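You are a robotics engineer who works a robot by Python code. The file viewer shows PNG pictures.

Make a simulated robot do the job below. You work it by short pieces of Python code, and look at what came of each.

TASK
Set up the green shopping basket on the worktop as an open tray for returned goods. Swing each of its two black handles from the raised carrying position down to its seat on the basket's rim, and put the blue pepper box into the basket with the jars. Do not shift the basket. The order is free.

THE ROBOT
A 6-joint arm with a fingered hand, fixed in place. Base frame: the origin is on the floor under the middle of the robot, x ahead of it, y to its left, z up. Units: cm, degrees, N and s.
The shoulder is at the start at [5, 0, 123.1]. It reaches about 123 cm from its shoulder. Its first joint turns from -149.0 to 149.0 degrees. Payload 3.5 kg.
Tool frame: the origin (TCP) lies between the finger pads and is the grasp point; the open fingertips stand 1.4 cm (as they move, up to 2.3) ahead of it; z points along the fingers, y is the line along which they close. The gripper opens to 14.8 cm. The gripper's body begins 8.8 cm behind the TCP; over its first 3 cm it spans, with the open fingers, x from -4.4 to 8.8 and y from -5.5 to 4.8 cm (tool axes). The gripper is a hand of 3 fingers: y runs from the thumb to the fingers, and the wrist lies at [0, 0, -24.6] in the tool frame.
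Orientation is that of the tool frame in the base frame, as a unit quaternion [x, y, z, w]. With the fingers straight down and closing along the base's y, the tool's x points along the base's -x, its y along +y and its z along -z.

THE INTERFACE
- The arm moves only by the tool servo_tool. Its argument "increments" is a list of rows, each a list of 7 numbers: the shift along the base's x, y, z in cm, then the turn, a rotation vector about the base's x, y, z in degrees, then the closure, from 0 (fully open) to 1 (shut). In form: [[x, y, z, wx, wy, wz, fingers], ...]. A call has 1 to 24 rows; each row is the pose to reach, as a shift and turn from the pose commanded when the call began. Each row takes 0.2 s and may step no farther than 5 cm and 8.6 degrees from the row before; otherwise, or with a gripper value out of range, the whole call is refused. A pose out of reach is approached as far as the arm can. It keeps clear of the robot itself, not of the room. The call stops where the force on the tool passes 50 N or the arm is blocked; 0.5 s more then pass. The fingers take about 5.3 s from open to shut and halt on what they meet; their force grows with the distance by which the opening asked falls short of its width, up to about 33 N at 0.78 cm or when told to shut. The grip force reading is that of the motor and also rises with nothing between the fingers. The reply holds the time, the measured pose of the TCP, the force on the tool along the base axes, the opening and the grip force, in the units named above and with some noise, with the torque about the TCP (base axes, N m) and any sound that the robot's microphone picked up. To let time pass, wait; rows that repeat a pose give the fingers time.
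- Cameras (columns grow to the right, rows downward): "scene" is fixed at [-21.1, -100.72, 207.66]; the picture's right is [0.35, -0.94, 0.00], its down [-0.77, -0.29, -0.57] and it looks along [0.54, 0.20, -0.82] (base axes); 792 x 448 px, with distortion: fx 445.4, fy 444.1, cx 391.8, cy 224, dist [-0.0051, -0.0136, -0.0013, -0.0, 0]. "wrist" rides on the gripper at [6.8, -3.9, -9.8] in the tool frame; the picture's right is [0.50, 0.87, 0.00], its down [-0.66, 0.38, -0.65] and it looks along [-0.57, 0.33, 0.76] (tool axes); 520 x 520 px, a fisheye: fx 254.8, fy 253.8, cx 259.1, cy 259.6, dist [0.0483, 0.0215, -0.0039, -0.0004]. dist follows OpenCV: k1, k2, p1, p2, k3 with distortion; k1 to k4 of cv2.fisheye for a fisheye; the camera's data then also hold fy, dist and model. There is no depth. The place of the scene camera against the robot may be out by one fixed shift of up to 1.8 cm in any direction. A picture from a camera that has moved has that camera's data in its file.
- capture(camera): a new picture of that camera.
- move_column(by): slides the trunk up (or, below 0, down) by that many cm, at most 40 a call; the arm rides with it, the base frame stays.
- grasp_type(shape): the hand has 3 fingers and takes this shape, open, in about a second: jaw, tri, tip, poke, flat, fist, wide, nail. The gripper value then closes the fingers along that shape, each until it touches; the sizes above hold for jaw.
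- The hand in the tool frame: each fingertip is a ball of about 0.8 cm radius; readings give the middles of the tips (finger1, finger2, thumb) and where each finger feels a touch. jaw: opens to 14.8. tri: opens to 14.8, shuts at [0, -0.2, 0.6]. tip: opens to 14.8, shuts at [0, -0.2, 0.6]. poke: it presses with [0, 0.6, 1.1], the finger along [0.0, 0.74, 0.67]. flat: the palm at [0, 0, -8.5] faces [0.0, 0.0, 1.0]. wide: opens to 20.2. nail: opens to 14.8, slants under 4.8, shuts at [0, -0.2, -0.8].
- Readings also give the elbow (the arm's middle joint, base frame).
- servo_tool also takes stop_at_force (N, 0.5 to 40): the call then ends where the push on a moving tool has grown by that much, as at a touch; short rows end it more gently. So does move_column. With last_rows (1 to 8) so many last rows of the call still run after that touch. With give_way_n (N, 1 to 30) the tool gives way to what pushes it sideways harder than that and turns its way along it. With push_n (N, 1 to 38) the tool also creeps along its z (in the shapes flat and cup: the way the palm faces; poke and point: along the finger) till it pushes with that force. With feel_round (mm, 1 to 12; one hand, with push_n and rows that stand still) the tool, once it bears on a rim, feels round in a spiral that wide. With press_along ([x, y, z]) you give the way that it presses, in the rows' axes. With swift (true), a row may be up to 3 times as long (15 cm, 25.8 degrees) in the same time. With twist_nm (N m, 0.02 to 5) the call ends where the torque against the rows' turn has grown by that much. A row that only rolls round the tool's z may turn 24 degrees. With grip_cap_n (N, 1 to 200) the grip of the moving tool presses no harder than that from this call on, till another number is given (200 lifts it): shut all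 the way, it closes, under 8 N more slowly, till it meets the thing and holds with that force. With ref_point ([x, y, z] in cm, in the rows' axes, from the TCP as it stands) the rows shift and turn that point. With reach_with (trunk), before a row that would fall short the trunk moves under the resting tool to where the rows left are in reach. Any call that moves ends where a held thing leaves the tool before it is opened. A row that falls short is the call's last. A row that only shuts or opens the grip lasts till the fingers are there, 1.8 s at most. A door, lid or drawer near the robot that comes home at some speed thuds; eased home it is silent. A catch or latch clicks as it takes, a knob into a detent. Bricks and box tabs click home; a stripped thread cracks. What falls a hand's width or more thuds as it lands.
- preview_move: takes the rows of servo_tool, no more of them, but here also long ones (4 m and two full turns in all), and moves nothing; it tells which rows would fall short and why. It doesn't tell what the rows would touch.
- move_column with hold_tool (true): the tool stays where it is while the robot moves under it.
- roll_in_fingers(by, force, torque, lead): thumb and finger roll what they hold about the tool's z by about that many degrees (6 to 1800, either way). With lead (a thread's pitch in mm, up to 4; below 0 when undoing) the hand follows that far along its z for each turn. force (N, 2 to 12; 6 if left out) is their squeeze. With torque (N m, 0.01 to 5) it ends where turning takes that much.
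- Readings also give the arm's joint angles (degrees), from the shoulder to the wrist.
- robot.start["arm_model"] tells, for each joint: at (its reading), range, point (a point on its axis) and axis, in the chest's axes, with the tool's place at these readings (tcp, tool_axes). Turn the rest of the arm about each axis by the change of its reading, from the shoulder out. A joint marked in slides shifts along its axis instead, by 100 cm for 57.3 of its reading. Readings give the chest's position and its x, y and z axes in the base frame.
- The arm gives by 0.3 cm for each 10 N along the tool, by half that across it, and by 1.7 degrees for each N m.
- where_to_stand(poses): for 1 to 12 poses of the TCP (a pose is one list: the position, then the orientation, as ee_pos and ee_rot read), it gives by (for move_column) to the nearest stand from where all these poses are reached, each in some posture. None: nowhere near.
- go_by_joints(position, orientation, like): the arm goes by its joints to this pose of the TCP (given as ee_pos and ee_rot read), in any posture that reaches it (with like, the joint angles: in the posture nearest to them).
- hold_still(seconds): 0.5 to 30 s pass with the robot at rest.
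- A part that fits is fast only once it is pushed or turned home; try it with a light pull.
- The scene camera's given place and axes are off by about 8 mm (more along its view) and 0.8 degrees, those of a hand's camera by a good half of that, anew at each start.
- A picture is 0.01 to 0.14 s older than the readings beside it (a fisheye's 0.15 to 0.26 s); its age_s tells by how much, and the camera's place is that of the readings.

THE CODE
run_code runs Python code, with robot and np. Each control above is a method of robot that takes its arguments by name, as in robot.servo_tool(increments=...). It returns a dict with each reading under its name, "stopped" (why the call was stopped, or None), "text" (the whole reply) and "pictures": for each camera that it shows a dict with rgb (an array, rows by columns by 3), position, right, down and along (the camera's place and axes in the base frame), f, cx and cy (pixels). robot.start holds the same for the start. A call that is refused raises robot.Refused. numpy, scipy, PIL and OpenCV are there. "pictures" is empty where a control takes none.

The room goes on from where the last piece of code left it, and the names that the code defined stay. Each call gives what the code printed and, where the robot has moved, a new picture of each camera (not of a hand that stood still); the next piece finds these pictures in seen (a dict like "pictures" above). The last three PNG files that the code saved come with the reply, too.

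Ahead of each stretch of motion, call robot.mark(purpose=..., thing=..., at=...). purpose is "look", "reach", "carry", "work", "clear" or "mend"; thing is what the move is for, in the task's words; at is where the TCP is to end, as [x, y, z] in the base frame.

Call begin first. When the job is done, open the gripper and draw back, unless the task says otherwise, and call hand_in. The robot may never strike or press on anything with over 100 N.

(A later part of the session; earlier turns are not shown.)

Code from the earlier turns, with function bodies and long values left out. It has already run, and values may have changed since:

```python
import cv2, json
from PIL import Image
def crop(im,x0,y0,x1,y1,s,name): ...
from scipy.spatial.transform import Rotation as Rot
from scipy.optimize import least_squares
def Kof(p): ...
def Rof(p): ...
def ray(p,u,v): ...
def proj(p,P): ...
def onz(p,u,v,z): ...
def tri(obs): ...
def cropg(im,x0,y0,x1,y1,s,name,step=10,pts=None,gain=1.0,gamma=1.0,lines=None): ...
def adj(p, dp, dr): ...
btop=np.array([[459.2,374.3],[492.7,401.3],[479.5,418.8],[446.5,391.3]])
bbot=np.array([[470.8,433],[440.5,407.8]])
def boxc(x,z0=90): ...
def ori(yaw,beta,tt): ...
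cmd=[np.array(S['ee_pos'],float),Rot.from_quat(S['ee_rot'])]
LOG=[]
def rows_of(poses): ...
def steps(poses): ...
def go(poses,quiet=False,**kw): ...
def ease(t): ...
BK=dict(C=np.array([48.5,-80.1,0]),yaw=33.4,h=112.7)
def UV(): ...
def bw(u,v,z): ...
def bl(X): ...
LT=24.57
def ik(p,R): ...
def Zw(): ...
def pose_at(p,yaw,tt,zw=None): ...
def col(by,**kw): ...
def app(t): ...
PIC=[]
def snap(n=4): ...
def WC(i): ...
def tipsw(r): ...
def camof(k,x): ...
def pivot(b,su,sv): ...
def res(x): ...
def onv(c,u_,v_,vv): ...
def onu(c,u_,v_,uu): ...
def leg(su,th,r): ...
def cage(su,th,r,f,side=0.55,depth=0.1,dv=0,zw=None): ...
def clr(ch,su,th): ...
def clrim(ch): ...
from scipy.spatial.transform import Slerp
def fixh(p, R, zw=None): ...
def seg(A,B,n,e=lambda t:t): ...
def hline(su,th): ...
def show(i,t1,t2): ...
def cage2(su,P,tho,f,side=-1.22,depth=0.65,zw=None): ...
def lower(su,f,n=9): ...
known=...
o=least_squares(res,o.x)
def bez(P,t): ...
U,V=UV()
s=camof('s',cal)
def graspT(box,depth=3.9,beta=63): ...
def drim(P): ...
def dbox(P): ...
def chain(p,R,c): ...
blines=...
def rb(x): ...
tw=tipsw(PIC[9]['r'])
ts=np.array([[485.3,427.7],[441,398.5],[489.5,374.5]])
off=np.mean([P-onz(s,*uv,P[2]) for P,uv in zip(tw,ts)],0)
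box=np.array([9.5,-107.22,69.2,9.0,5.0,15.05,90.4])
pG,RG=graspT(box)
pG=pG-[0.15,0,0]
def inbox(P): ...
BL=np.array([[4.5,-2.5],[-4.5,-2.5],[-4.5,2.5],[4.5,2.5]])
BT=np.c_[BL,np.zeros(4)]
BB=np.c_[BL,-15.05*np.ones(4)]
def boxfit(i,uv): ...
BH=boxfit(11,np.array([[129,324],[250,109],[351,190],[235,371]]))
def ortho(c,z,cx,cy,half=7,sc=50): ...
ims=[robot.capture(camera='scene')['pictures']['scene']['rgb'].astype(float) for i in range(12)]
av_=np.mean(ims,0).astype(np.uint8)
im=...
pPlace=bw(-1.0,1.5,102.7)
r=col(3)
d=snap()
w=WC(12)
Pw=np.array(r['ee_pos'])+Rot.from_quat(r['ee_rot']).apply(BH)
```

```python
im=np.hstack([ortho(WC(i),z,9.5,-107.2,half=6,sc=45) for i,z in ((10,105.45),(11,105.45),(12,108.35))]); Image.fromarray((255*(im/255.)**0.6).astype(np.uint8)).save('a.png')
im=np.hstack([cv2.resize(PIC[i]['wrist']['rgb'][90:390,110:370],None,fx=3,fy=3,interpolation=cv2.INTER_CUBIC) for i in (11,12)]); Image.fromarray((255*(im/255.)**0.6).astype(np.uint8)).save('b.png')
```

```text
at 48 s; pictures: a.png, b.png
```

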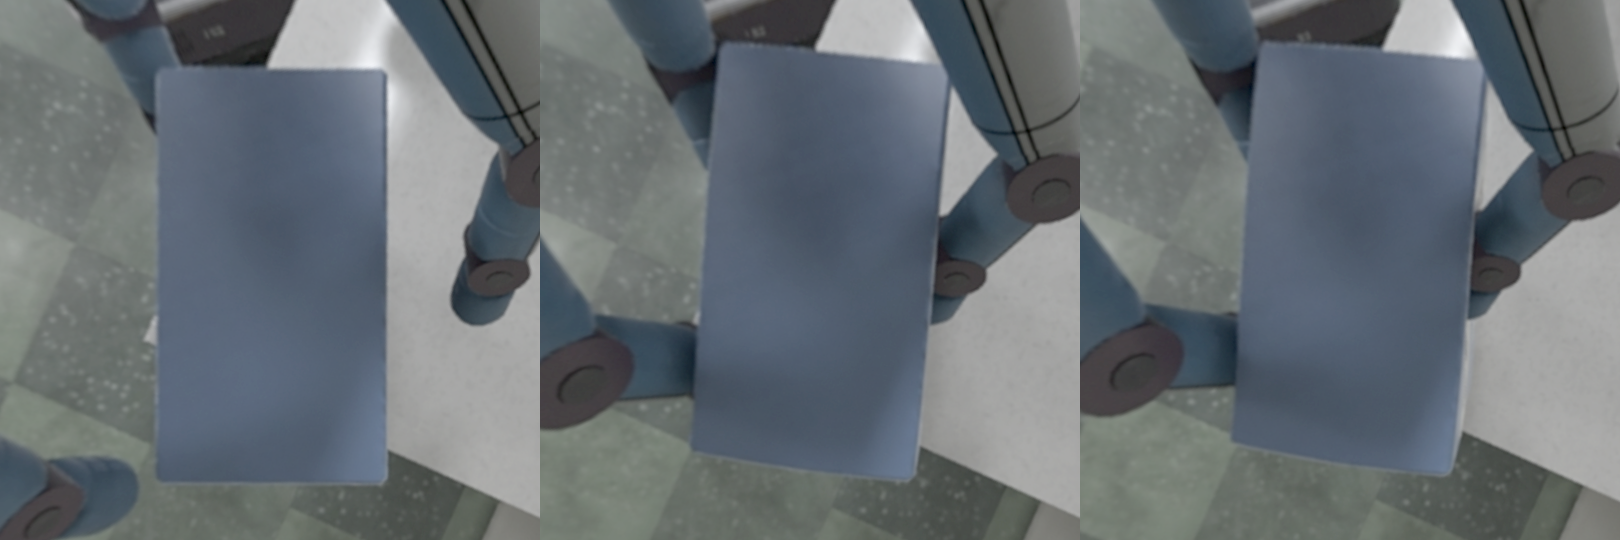

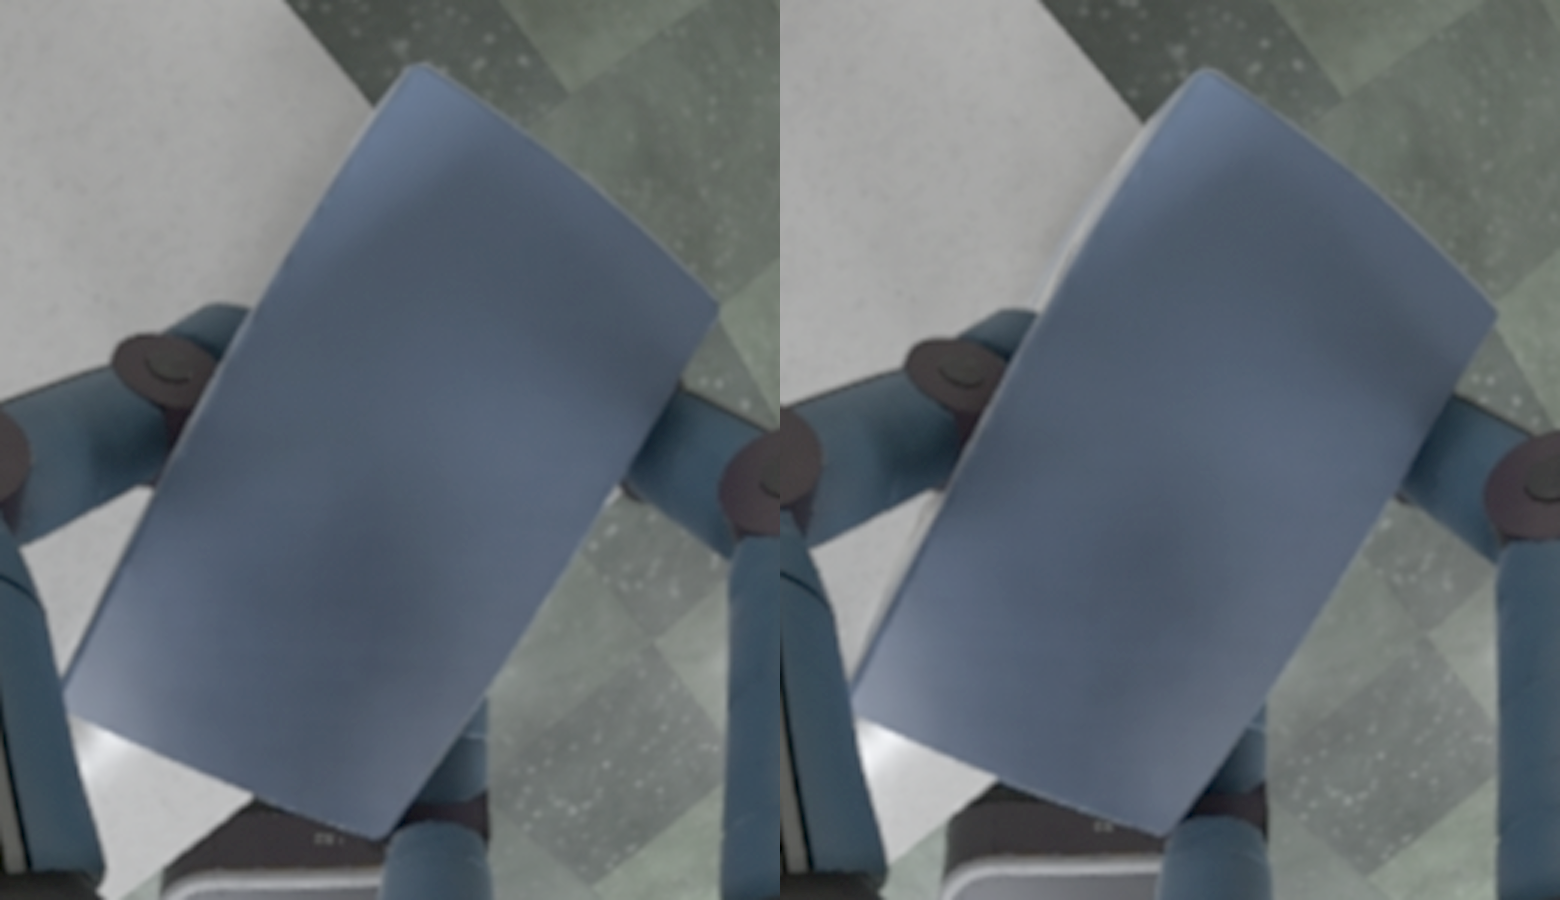

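```python
r=go([(*cmd,1.0)]*3,grip_cap_n=7); d=snap()
im=np.hstack([cv2.resize(PIC[i]['wrist']['rgb'][90:390,110:370],None,fx=3,fy=3,interpolation=cv2.INTER_CUBIC) for i in (12,13)]); Image.fromarray((255*(im/255.)**0.6).astype(np.uint8)).save('a.png')
cropg(d['scene']['rgb'],420,360,505,440,12,'b.png',gamma=0.6)
```

```text
time_s: 48.8
ee_pos: [8.6, -106.66, 105.11]
ee_rot: [-0.549, 0.802, -0.132, -0.193]
ft_force: [-0.5, 0.4, -1.3]
mean force: [-0.06, -0.12, -1.82]
torque: [0.01, 0.0, -0.03]
gripper_width: 4.02
gripper_force: 7.1
shape: jaw
fingertips: [[1.32, 1.09, 0.42], [-1.35, 0.89, 0.39], [0.05, -3.69, 0.62]]
joint angles: [85.5, 0.0, 14.8, 15.2, -12.3, -65.7, 118.3]
elbow: [11.82, -86.1, 127.07]
joints allow a turn about the tool's z of: [50.0, -290.0]
trunk travel left (down, up): [-78.6, 18.4]
chest position: [-0.06, -0.1, 127.08]
chest axes: [[1.0, 0.0, 0.0001], [0.0, 1.0, 0.0003], [-0.0001, -0.0003, 1.0]]
err [ 0.18 -0.09  0.03] 0.42 stopped None
PIC 13
at 49 s; pictures: scene, wrist, a.png, b.png
```

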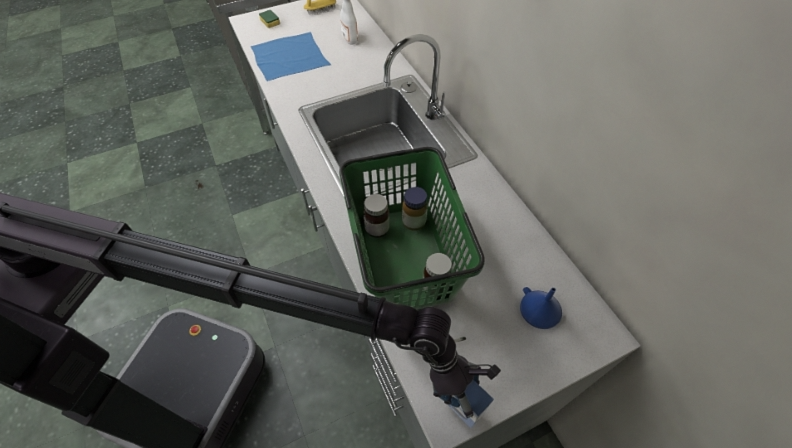

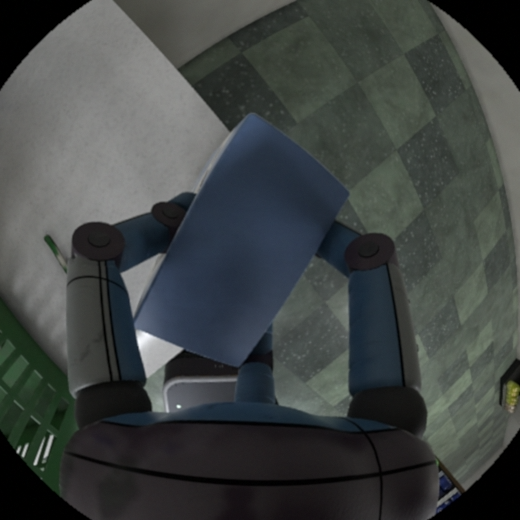

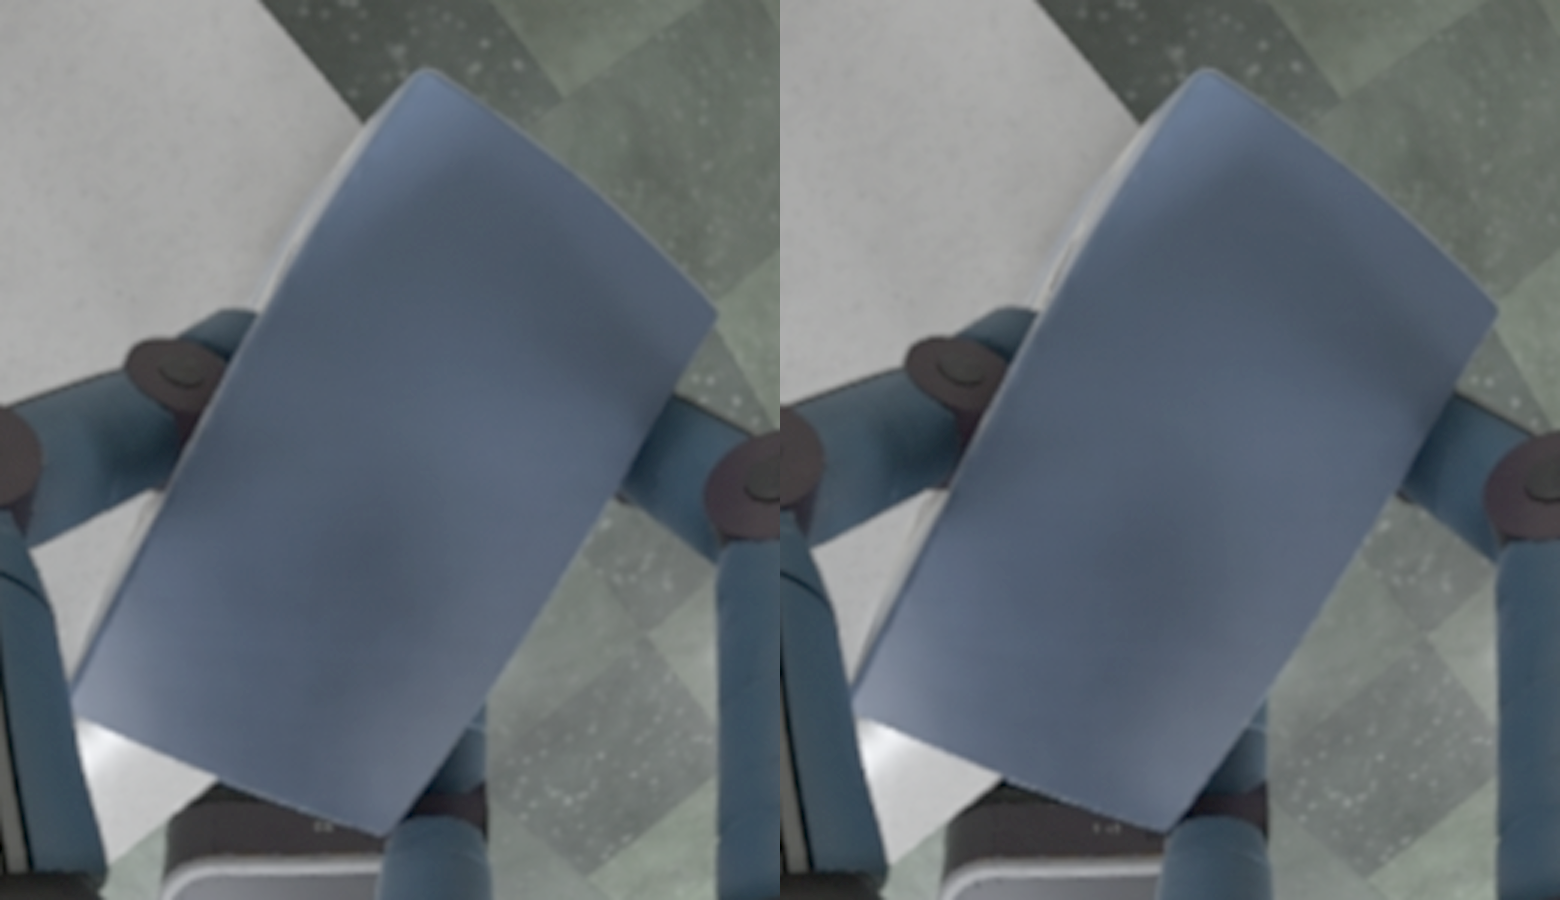

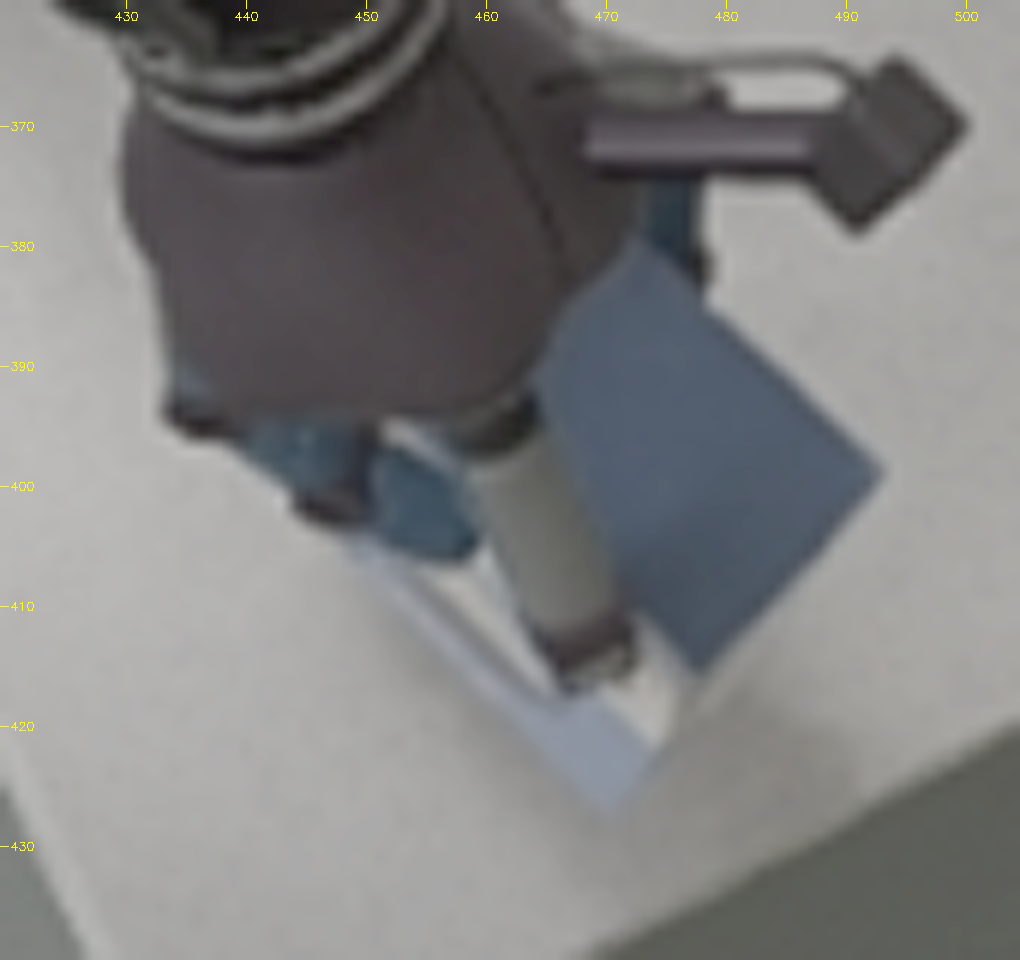

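```python
r=col(18.2); d=snap()
B0,T0=boxc(box[:6],box[6])
known+=[('s',tw,ts,0.7),('s',np.vstack([T0,B0[2:]]),np.vstack([btop,bbot]),0.5)]
o=least_squares(res,o.x); print(o.x,np.abs(o.fun).max(),o.fun.std()); s=camof('s',o.x)
def boxfit2(i,uvw,sobs):
    w=WC(i); r=PIC[i]['r']; Rt=Rot.from_quat(r['ee_rot']); pt=np.array(r['ee_pos'])
    R00=RG.inv()*Rot.from_euler('z',box[2],degrees=True); t00=RG.inv().apply(np.array([box[0],box[1],105.45])-pG)
    f=lambda x,P: t00+x[:3]+(R00*Rot.from_rotvec(np.radians(x[3:6]))).apply(P); C8=np.vstack([BB,BT])
    def rr(x):
        P=pt+Rt.apply(f(x,C8)); return np.r_[np.concatenate([(proj(w,P[j])[0]-[u,v])/2 for j,u,v in uvw]),np.concatenate([(proj(s,P[j])[0]+x[6:]-[u,v])/0.5 for j,u,v in sobs]),x[6:]/1.0]
    o=least_squares(rr,np.zeros(8)); print(o.x,np.abs(o.fun).max().round(2))
    return f(o.x,C8),R00*Rot.from_rotvec(np.radians(o.x[3:6]))
uvw=[(4,131.5,326.5),(5,252,110),(6,350,194),(7,239.5,369)]
BH,RBH=boxfit2(13,uvw,[(2,470.3,427.8),(5,493.5,398.8),(6,477.7,415.7)])
def boxpts(BH):
    E=[(0,1),(1,2),(2,3),(3,0),(0,4),(1,5),(2,6),(3,7),(0,2),(1,3)]
    return np.vstack([np.linspace(BH[a],BH[b],10) for a,b in E])
yawP=BK['yaw']-90; RP=ori(yawP,63,270)
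W0=cmd[0]-LT*cmd[1].as_matrix()[:,2]; W1=pPlace-LT*RP.as_matrix()[:,2]; W1[2]=W0[2]
car=[]
for t in np.linspace(0,1,25)[1:]:
    e=ease(min(1,t/0.92)); tilt=27*ease(min(1,t/0.36))*(1-ease(np.clip((t-0.62)/0.38,0,1)))
    R=ori(-110.8+(yawP+110.8)*(0.6*t+0.4*ease(t)),63-tilt,270); car.append((W0+(W1-W0)*e+LT*R.as_matrix()[:,2],R,1.0))
for p,R,c in car:
    P=p+R.apply(boxpts(BH)); print(bl(p),ik(p,R),'rim',drim(P).min().round(1),'low',P[:,2].min().round(1),'wall',(192.5-(P[:,0]-P[:,1]).max()).round(0)/1.414)
print(steps(car),robot.preview_move(increments=rows_of(car))['text'])
```

```text
time_s: 51.5
ee_pos: [8.4, -106.65, 123.45]
ee_rot: [-0.55, 0.802, -0.133, -0.191]
ft_force: [0.3, -0.2, -1.3]
torque: [0.03, 0.03, 0.02]
gripper_width: 3.97
gripper_force: 7.8
shape: jaw
fingertips: [[1.37, 1.11, 0.48], [-1.35, 0.89, 0.39], [0.05, -3.69, 0.62]]
joint angles: [85.5, 0.0, 14.9, 15.2, -12.3, -65.7, 118.2]
elbow: [11.77, -86.2, 145.45]
trunk travel left (down, up): [-96.8, 0.2]
chest position: [0.04, 0.01, 145.2]
chest axes: [[1.0, 0.0, 0.0001], [0.0, 1.0, 0.0003], [-0.0001, -0.0003, 1.0]]
PIC 14
[  0.6   -0.97   1.3    0.2   -0.02   1.01   0.32   0.18  -0.28   0.05
  -0.5   -0.46  47.24 -80.08 114.6   33.09   4.03  14.37 103.16 101.06] 4.295158809915896 1.0655633337770034
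[-0.28  0.12 -0.15 -2.72 -0.22 -4.99 -0.43 -0.17] 1.63
[-46.82   1.61 123.48] [ 85.5   96.3  145.18 -12.13 -64.57 116.6 ] rim 18.9 low 111.6 wall 48.7977369165488
[-46.75   2.44 124.04] [ 85.19  95.94 145.18 -12.79 -61.88 115.72] rim 19.1 low 112.0 wall 47.38330975954739
[-46.52   3.54 124.93] [ 84.69  95.37 145.18 -13.94 -58.11 115.17] rim 19.3 low 112.6 wall 45.968882602545975
[-45.98   4.81 126.08] [ 84.01  94.62 145.18 -15.37 -53.7  114.9 ] rim 19.3 low 113.6 wall 43.84724186704385
[-45.     6.11 127.4 ] [ 83.18  93.73 145.18 -16.86 -49.11 114.84] rim 18.9 low 114.8 wall 41.72560113154173
[-43.5    7.31 128.73] [ 82.19  92.73 145.18 -18.18 -44.8  114.83] rim 18.1 low 116.0 wall 40.31117397454031
[-41.45   8.32 129.86] [ 81.08  91.65 145.18 -19.01 -41.23 114.61] rim 16.7 low 117.2 wall 38.18953323903819
[-38.89   9.02 130.59] [ 79.84  90.53 145.18 -18.95 -38.88 113.8 ] rim 14.6 low 117.9 wall 36.77510608203678
[-35.86   9.36 130.73] [ 78.5   89.39 145.18 -17.75 -38.11 112.13] rim 11.7 low 118.1 wall 35.360678925035366
[-32.64   9.58 130.73] [ 77.08  88.26 145.18 -16.27 -37.76 110.26] rim 8.6 low 118.1 wall 33.946251768033946
[-29.35   9.77 130.73] [ 75.6   87.17 145.18 -14.8  -37.44 108.4 ] rim 5.7 low 118.1 wall 33.23903818953324
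[-26.03   9.92 130.73] [ 74.08  86.14 145.18 -13.32 -37.16 106.55] rim 3.7 low 118.1 wall 31.824611032531827
[-22.72  10.04 130.73] [ 72.55  85.18 145.18 -11.84 -36.91 104.69] rim 3.2 low 118.1 wall 31.11739745403112
[-19.49  10.12 130.73] [ 71.04  84.32 145.18 -10.33 -36.69 102.81] rim 3.1 low 118.1 wall 30.41018387553041
[-16.38  10.18 130.73] [ 69.58  83.55 145.18  -8.79 -36.51 100.89] rim 3.5 low 118.1 wall 29.702970297029704
[-13.35   9.93 130.35] [ 68.2   82.89 145.18  -6.92 -37.44  98.69] rim 3.3 low 117.7 wall 28.995756718528998
[-10.47   9.27 129.48] [ 66.93  82.34 145.18  -4.85 -39.87  96.31] rim 3.1 low 116.8 wall 29.702970297029704
[ -7.85   8.25 128.32] [ 65.82  81.89 145.18  -2.92 -43.39  94.02] rim 2.5 low 115.6 wall 30.41018387553041
[ -5.58   6.94 127.05] [ 64.89  81.54 145.18  -1.28 -47.57  91.9 ] rim 1.7 low 114.4 wall 31.824611032531827
[ -3.75   5.47 125.82] [ 64.18  81.29 145.18   0.04 -51.97  89.94] rim 1.0 low 113.4 wall 33.946251768033946
[ -2.44   4.01 124.77] [ 63.72  81.14 145.18   1.07 -56.17  88.08] rim 3.3 low 112.5 wall 36.06789250353607
[ -1.67   2.73 123.97] [ 63.54  81.08 145.18   1.9  -59.73  86.23] rim 5.2 low 112.0 wall 37.482319660537485
[ -1.29   1.84 123.46] [ 63.54  81.08 145.18   2.6  -62.21  84.45] rim 6.6 low 111.6 wall 38.8967468175389
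[ -1.     1.5  123.28] [ 63.54  81.08 145.18   3.23 -63.18  82.87] rim 7.2 low 111.5 wall 39.603960396039604
(np.float64(3.32512315562074), np.float64(5.133130144268447)) every row is in reach
fingertips at the last pose, as now bent (base frame): [[47.1, -83.8, 123.5], [46.0, -81.6, 122.4], [50.5, -80.2, 122.8]]
at 52 s; pictures: scene, wrist
```

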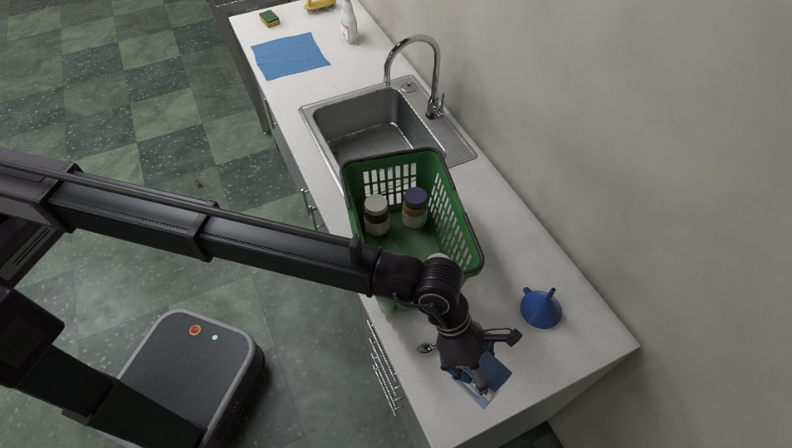

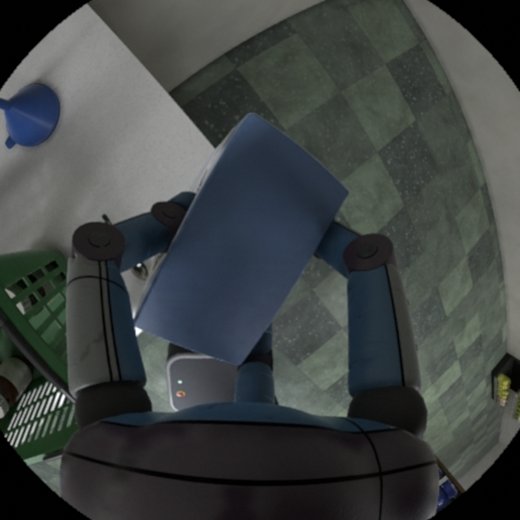

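```python
r=PIC[14]['r']; Pw=np.array(r['ee_pos'])+Rot.from_quat(r['ee_rot']).apply(BH)
cropg(WC(14)['rgb'],100,90,380,390,4,'a.png',step=20,gamma=0.6,pts=proj(WC(14),Pw))
cropg(PIC[14]['scene']['rgb'],440,335,525,420,12,'b.png',gamma=0.6,pts=proj(s,Pw),step=5)
```

```text
at 52 s; pictures: a.png, b.png
```

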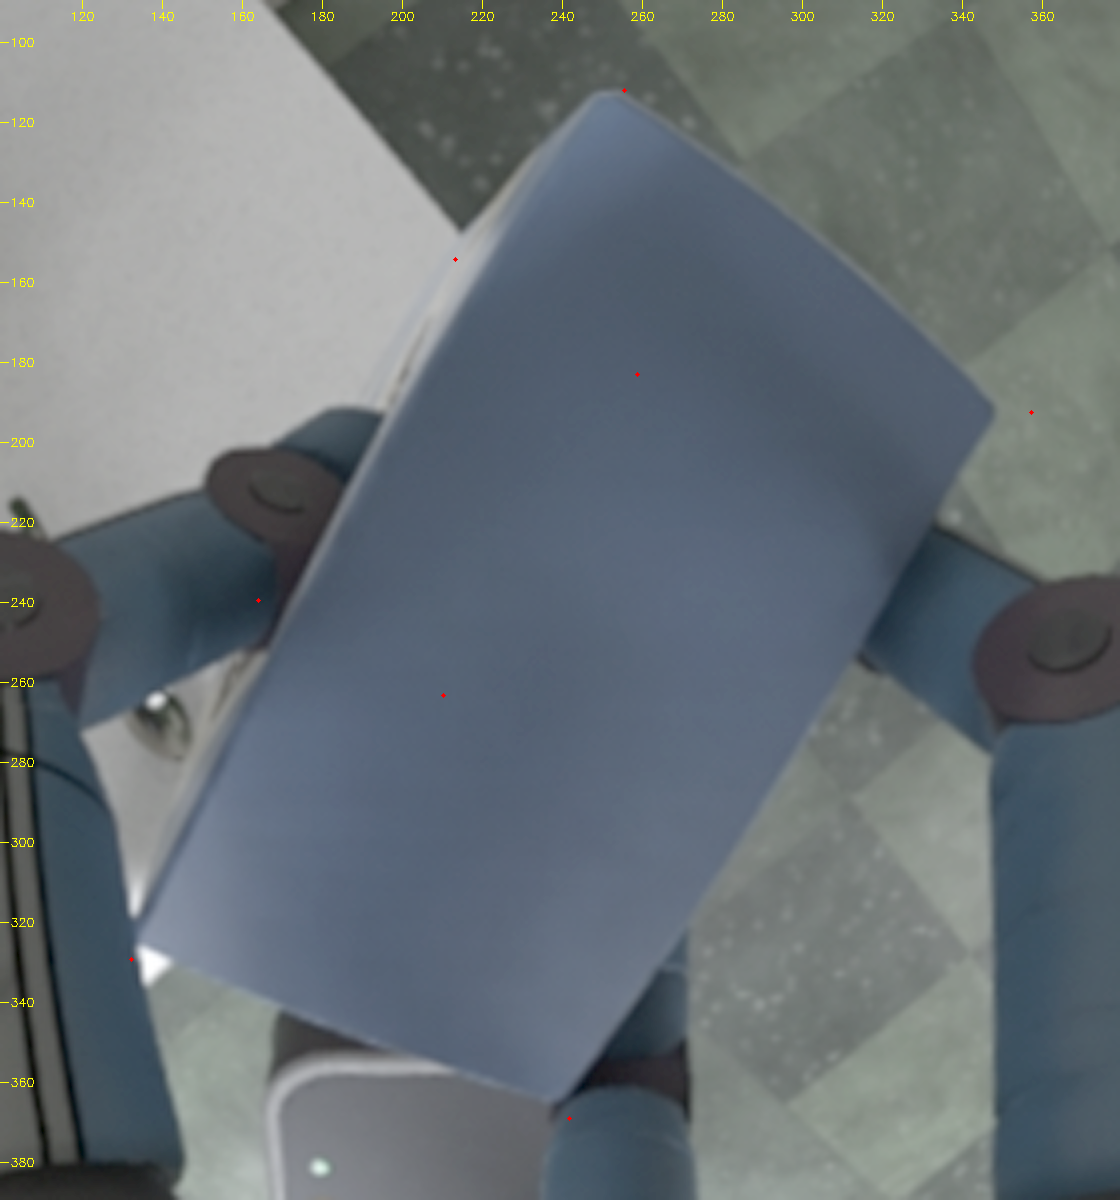

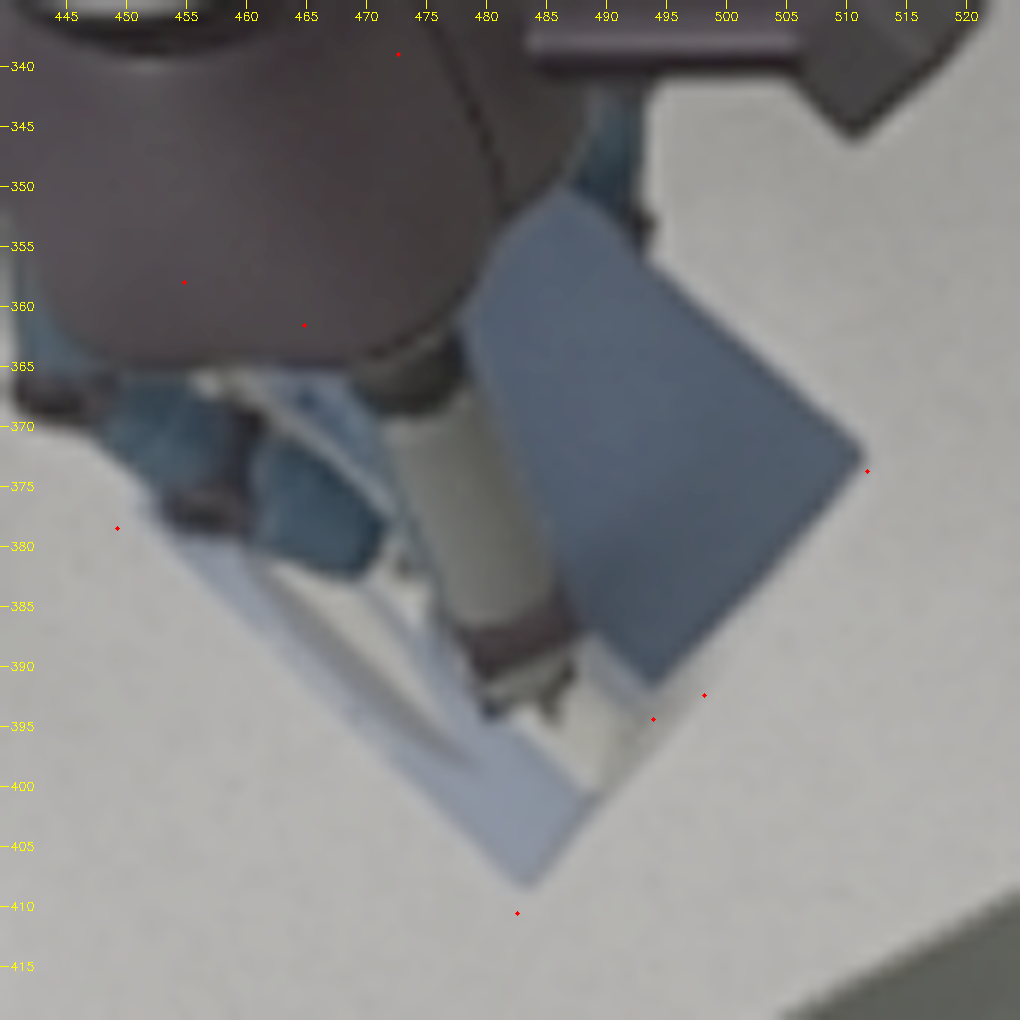

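```python
BH,RBH=boxfit2(14,[(4,131.5,325),(5,251.5,110),(6,350,192),(7,239.5,366.5)],[(2,483.5,409),(3,450.5,377),(5,512,372.5),(6,494,392)])
RP=Rot.from_euler('z',BK['yaw']+90-4,degrees=True)*RBH.inv()
bc=BH[:4].mean(0); Q0=cmd[0]+cmd[1].apply(bc); Q1=bw(-0.5,1.5,0); zw=Zw()
sl=Slerp([0,1],Rot.concatenate([cmd[1],RP])); car=[]
for t in np.linspace(0,1,25)[1:]:
    e=0.25*t+0.75*ease(t); tilt=27*ease(min(1,t/0.4))*(1-ease(np.clip((t-0.6)/0.4,0,1)))
    R=sl(0.6*t+0.4*ease(t)); z=R.as_matrix()[:,2]; ax=np.cross([0,0,1.],z); R=Rot.from_rotvec(-np.radians(tilt)*ax/np.linalg.norm(ax))*R
    p=Q0+(Q1-Q0)*e+V*4*tilt/27-R.apply(bc); p[2]=zw+LT*R.as_matrix()[2,2]; car.append((p,R,1.0))
cl=[]
for p,R,c in car:
    P=p+R.apply(boxpts(BH)); cl.append(drim(P).min()); print(bl(p),ik(p,R),'rim',cl[-1].round(1),'low',P[:,2].min().round(1))
t=robot.preview_move(increments=rows_of(car))['text']; print(steps(car),t)
if 'every row' in t and min(cl)>2.7:
    robot.mark(purpose='carry',thing='blue pepper box',at=[float(car[-1][0][0]),float(car[-1][0][1]),102.7])
    r=go(car,grip_cap_n=6); d=snap(); Pw=np.array(r['ee_pos'])+Rot.from_quat(r['ee_rot']).apply(BH); print(bl(Pw))
    cropg(WC(15)['rgb'],0,0,520,520,2,'a.png',step=20,gamma=0.7,pts=proj(WC(15),Pw))
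    cropg(d['scene']['rgb'],340,150,490,300,7,'b.png',gamma=0.6,pts=proj(s,Pw))
```

```text
[-0.39 -0.03  0.02 -3.12  0.24 -5.04  0.03 -1.25] 1.52
[-46.16   1.22 123.45] [ 85.27  95.71 145.18 -12.23 -64.79 116.78] rim 18.1 low 111.4
[-44.87   1.28 123.92] [ 84.53  94.27 145.18 -12.99 -62.62 116.24] rim 17.1 low 111.7
[-43.15   1.32 124.65] [ 83.5   92.29 145.18 -14.32 -59.55 116.11] rim 15.7 low 112.2
[-41.1    1.34 125.63] [ 82.26  89.98 145.18 -16.08 -55.9  116.32] rim 14.2 low 113.0
[-38.82   1.33 126.77] [ 80.9   87.53 145.18 -18.08 -51.99 116.76] rim 12.5 low 114.0
[-36.4    1.29 128.  ] [ 79.5   85.12 145.18 -20.12 -48.13 117.29] rim 10.8 low 115.1
[-33.92   1.21 129.17] [ 78.13  82.89 145.18 -21.9  -44.61 117.67] rim 9.0 low 116.3
[-31.45   1.11 130.12] [ 76.84  80.95 145.18 -23.03 -41.73 117.57] rim 7.2 low 117.3
[-29.03   0.99 130.71] [ 75.67  79.38 145.18 -23.09 -39.8  116.58] rim 5.4 low 117.9
[-26.7    0.88 130.82] [ 74.64  78.23 145.18 -21.82 -39.01 114.47] rim 3.8 low 118.0
[-24.36   0.77 130.82] [ 73.6   77.21 145.18 -20.25 -38.53 112.1 ] rim 3.2 low 118.0
[-21.98   0.66 130.82] [ 72.52  76.25 145.18 -18.65 -38.09 109.71] rim 3.1 low 118.0
[-19.6    0.57 130.81] [ 71.42  75.36 145.18 -17.04 -37.7  107.31] rim 3.0 low 118.0
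[-17.26   0.48 130.8 ] [ 70.32  74.55 145.18 -15.4  -37.36 104.91] rim 3.5 low 118.0
[-14.99   0.42 130.69] [ 69.25  73.92 145.18 -13.58 -37.35 102.36] rim 5.0 low 117.9
[-12.89   0.4  130.1 ] [ 68.32  73.79 145.18 -11.1  -38.72  99.23] rim 6.4 low 117.3
[-10.94   0.45 129.13] [ 67.5   74.16 145.18  -8.44 -41.31  95.97] rim 6.1 low 116.3
[ -9.14   0.57 127.96] [ 66.74  74.96 145.18  -6.01 -44.8   92.93] rim 5.3 low 115.1
[ -7.49   0.75 126.73] [ 66.03  76.1  145.18  -4.01 -48.81  90.28] rim 5.1 low 114.0
[ -5.98   0.96 125.59] [ 65.36  77.46 145.18  -2.48 -52.95  88.05] rim 5.6 low 113.0
[ -4.64   1.19 124.61] [ 64.74  78.85 145.18  -1.36 -56.84  86.17] rim 6.2 low 112.2
[ -3.49   1.39 123.88] [ 64.19  80.1  145.18  -0.55 -60.11  84.56] rim 6.6 low 111.7
[ -2.57   1.55 123.41] [ 63.76  80.99 145.18   0.06 -62.35  83.12] rim 6.9 low 111.4
[ -1.93   1.62 123.24] [ 63.48  81.33 145.18   0.59 -63.22  81.78] rim 7.1 low 111.3
(np.float64(2.7413800995212236), np.float64(4.758453648608942)) every row is in reach
fingertips at the last pose, as now bent (base frame): [[46.4, -84.4, 123.5], [45.2, -82.3, 122.4], [49.8, -80.8, 122.6]]
time_s: 58.1
ee_pos: [46.62, -82.63, 123.38]
ee_rot: [0.861, -0.453, 0.192, 0.129]
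ft_force: [0.8, 0.4, -1.6]
torque: [-0.01, 0.05, 0.01]
gripper_width: 3.89
gripper_force: 5.8
shape: jaw
fingertips: [[1.24, 1.1, 0.58], [-1.39, 0.86, 0.47], [0.05, -3.69, 0.62]]
joint angles: [63.5, 0.0, 10.6, 10.9, 0.9, -63.2, 81.9]
elbow: [37.03, -63.74, 145.43]
joints allow a turn about the tool's z of: [90.0, -250.0]
trunk travel left (down, up): [-96.8, 0.2]
chest position: [0.05, 0.01, 145.21]
chest axes: [[1.0, 0.0, 0.0], [0.0, 1.0, 0.0003], [0.0, -0.0003, 1.0]]
err [ 0.16 -0.06  0.14] 0.35 stopped None
PIC 15
[[  2.49  -2.68 111.46]
 [  1.86   6.3  111.45]
 [ -3.13   5.95 111.42]
 [ -2.5   -3.03 111.43]
 [  2.4   -2.68 126.51]
 [  1.77   6.3  126.5 ]
 [ -3.22   5.95 126.47]
 [ -2.59  -3.03 126.48]]
at 58 s; pictures: scene, wrist, a.png, b.png
```

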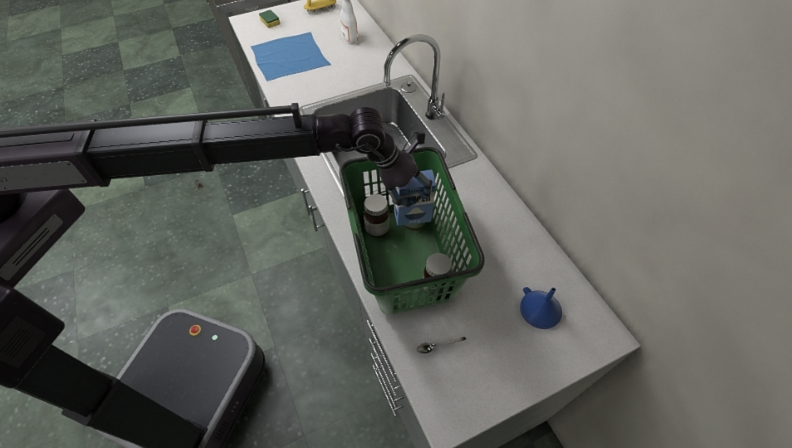

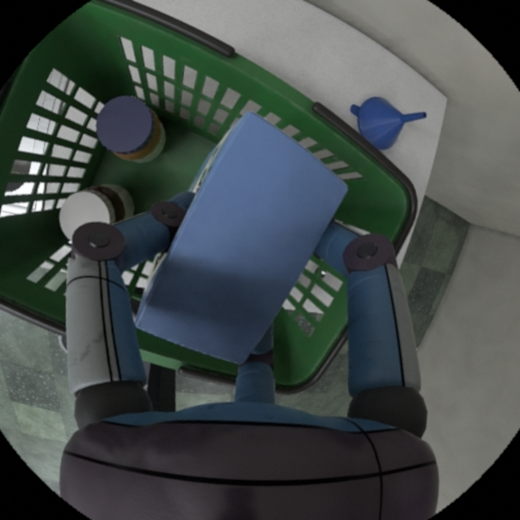

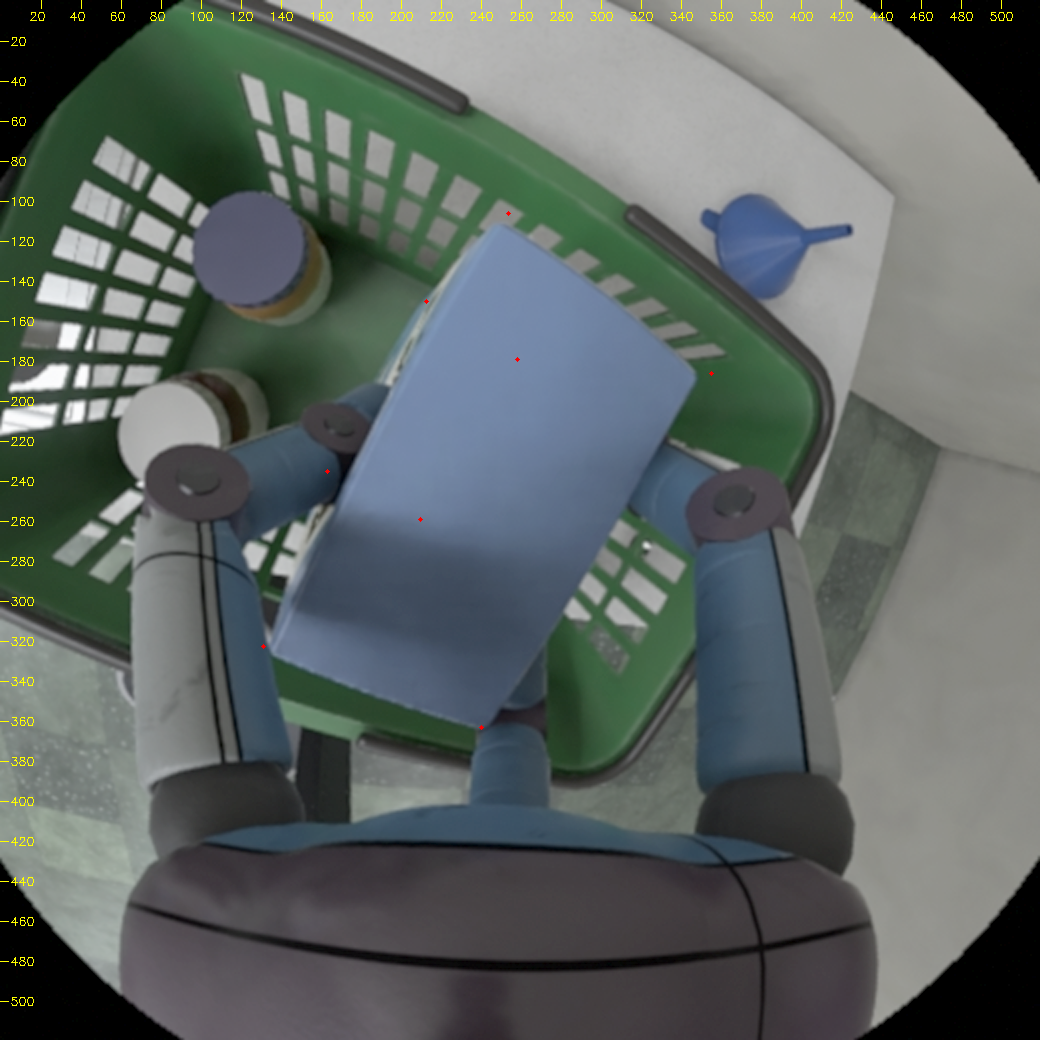

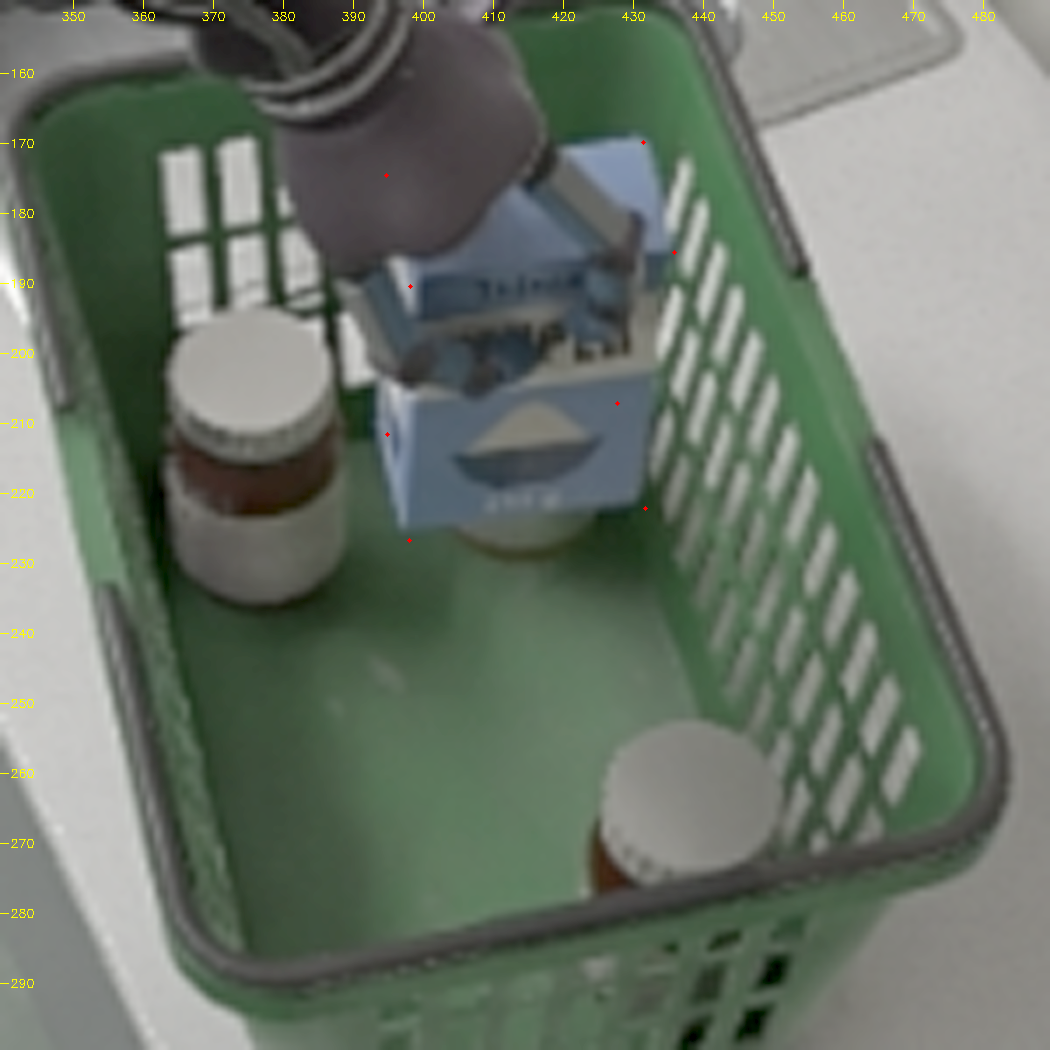

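```python
r=col(-18.5)
if not r['stopped']:
    r=col(-2.9,stop_at_force=2.5)
d=snap(); Pw=np.array(r['ee_pos'])+Rot.from_quat(r['ee_rot']).apply(BH); print(bl(Pw))
cropg(WC(16)['rgb'],0,0,520,520,2,'a.png',step=20,gamma=0.7,pts=proj(WC(16),Pw))
cropg(d['scene']['rgb'],320,150,490,300,6,'b.png',gamma=0.6,pts=proj(s,Pw))
```

```text
time_s: 60.5
ee_pos: [46.53, -82.54, 104.81]
ee_rot: [0.86, -0.454, 0.191, 0.132]
ft_force: [0.1, 0.0, -1.6]
torque: [-0.02, 0.04, 0.0]
gripper_width: 3.89
gripper_force: 5.8
shape: jaw
fingertips: [[1.24, 1.1, 0.58], [-1.39, 0.86, 0.47], [0.05, -3.69, 0.62]]
joint angles: [63.4, 0.0, 10.5, 10.8, 0.6, -63.1, 82.0]
elbow: [36.91, -63.74, 126.63]
trunk travel left (down, up): [-78.3, 18.7]
chest position: [-0.0, 0.1, 126.75]
chest axes: [[1.0, 0.0, 0.0], [0.0, 1.0, 0.0002], [0.0, -0.0002, 1.0]]
time_s: 62.7
ee_pos: [46.52, -82.64, 102.74]
ee_rot: [0.861, -0.454, 0.192, 0.13]
ft_force: [-0.7, 0.9, -0.3]
torque: [-0.02, -0.01, 0.01]
gripper_width: 3.9
gripper_force: 6.1
shape: jaw
fingertips: [[1.24, 1.1, 0.58], [-1.39, 0.86, 0.47], [0.05, -3.69, 0.62]]
joint angles: [63.5, 0.0, 10.5, 10.8, 0.7, -63.1, 81.9]
elbow: [36.69, -63.69, 124.23]
trunk travel left (down, up): [-76.1, 20.9]
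chest position: [0.05, -0.02, 124.65]
chest axes: [[1.0, 0.0, 0.0], [0.0, 1.0, 0.0002], [0.0, -0.0002, 1.0]]
stopped: the force on the tool changed by as much as was asked; the commanded pose is now the measured one
PIC 16
[[  2.39  -2.71  90.81]
 [  1.75   6.27  90.81]
 [ -3.24   5.91  90.79]
 [ -2.59  -3.07  90.78]
 [  2.32  -2.72 105.86]
 [  1.67   6.26 105.86]
 [ -3.31   5.9  105.84]
 [ -2.66  -3.08 105.83]]
at 63 s; pictures: scene, wrist, a.png, b.png
```

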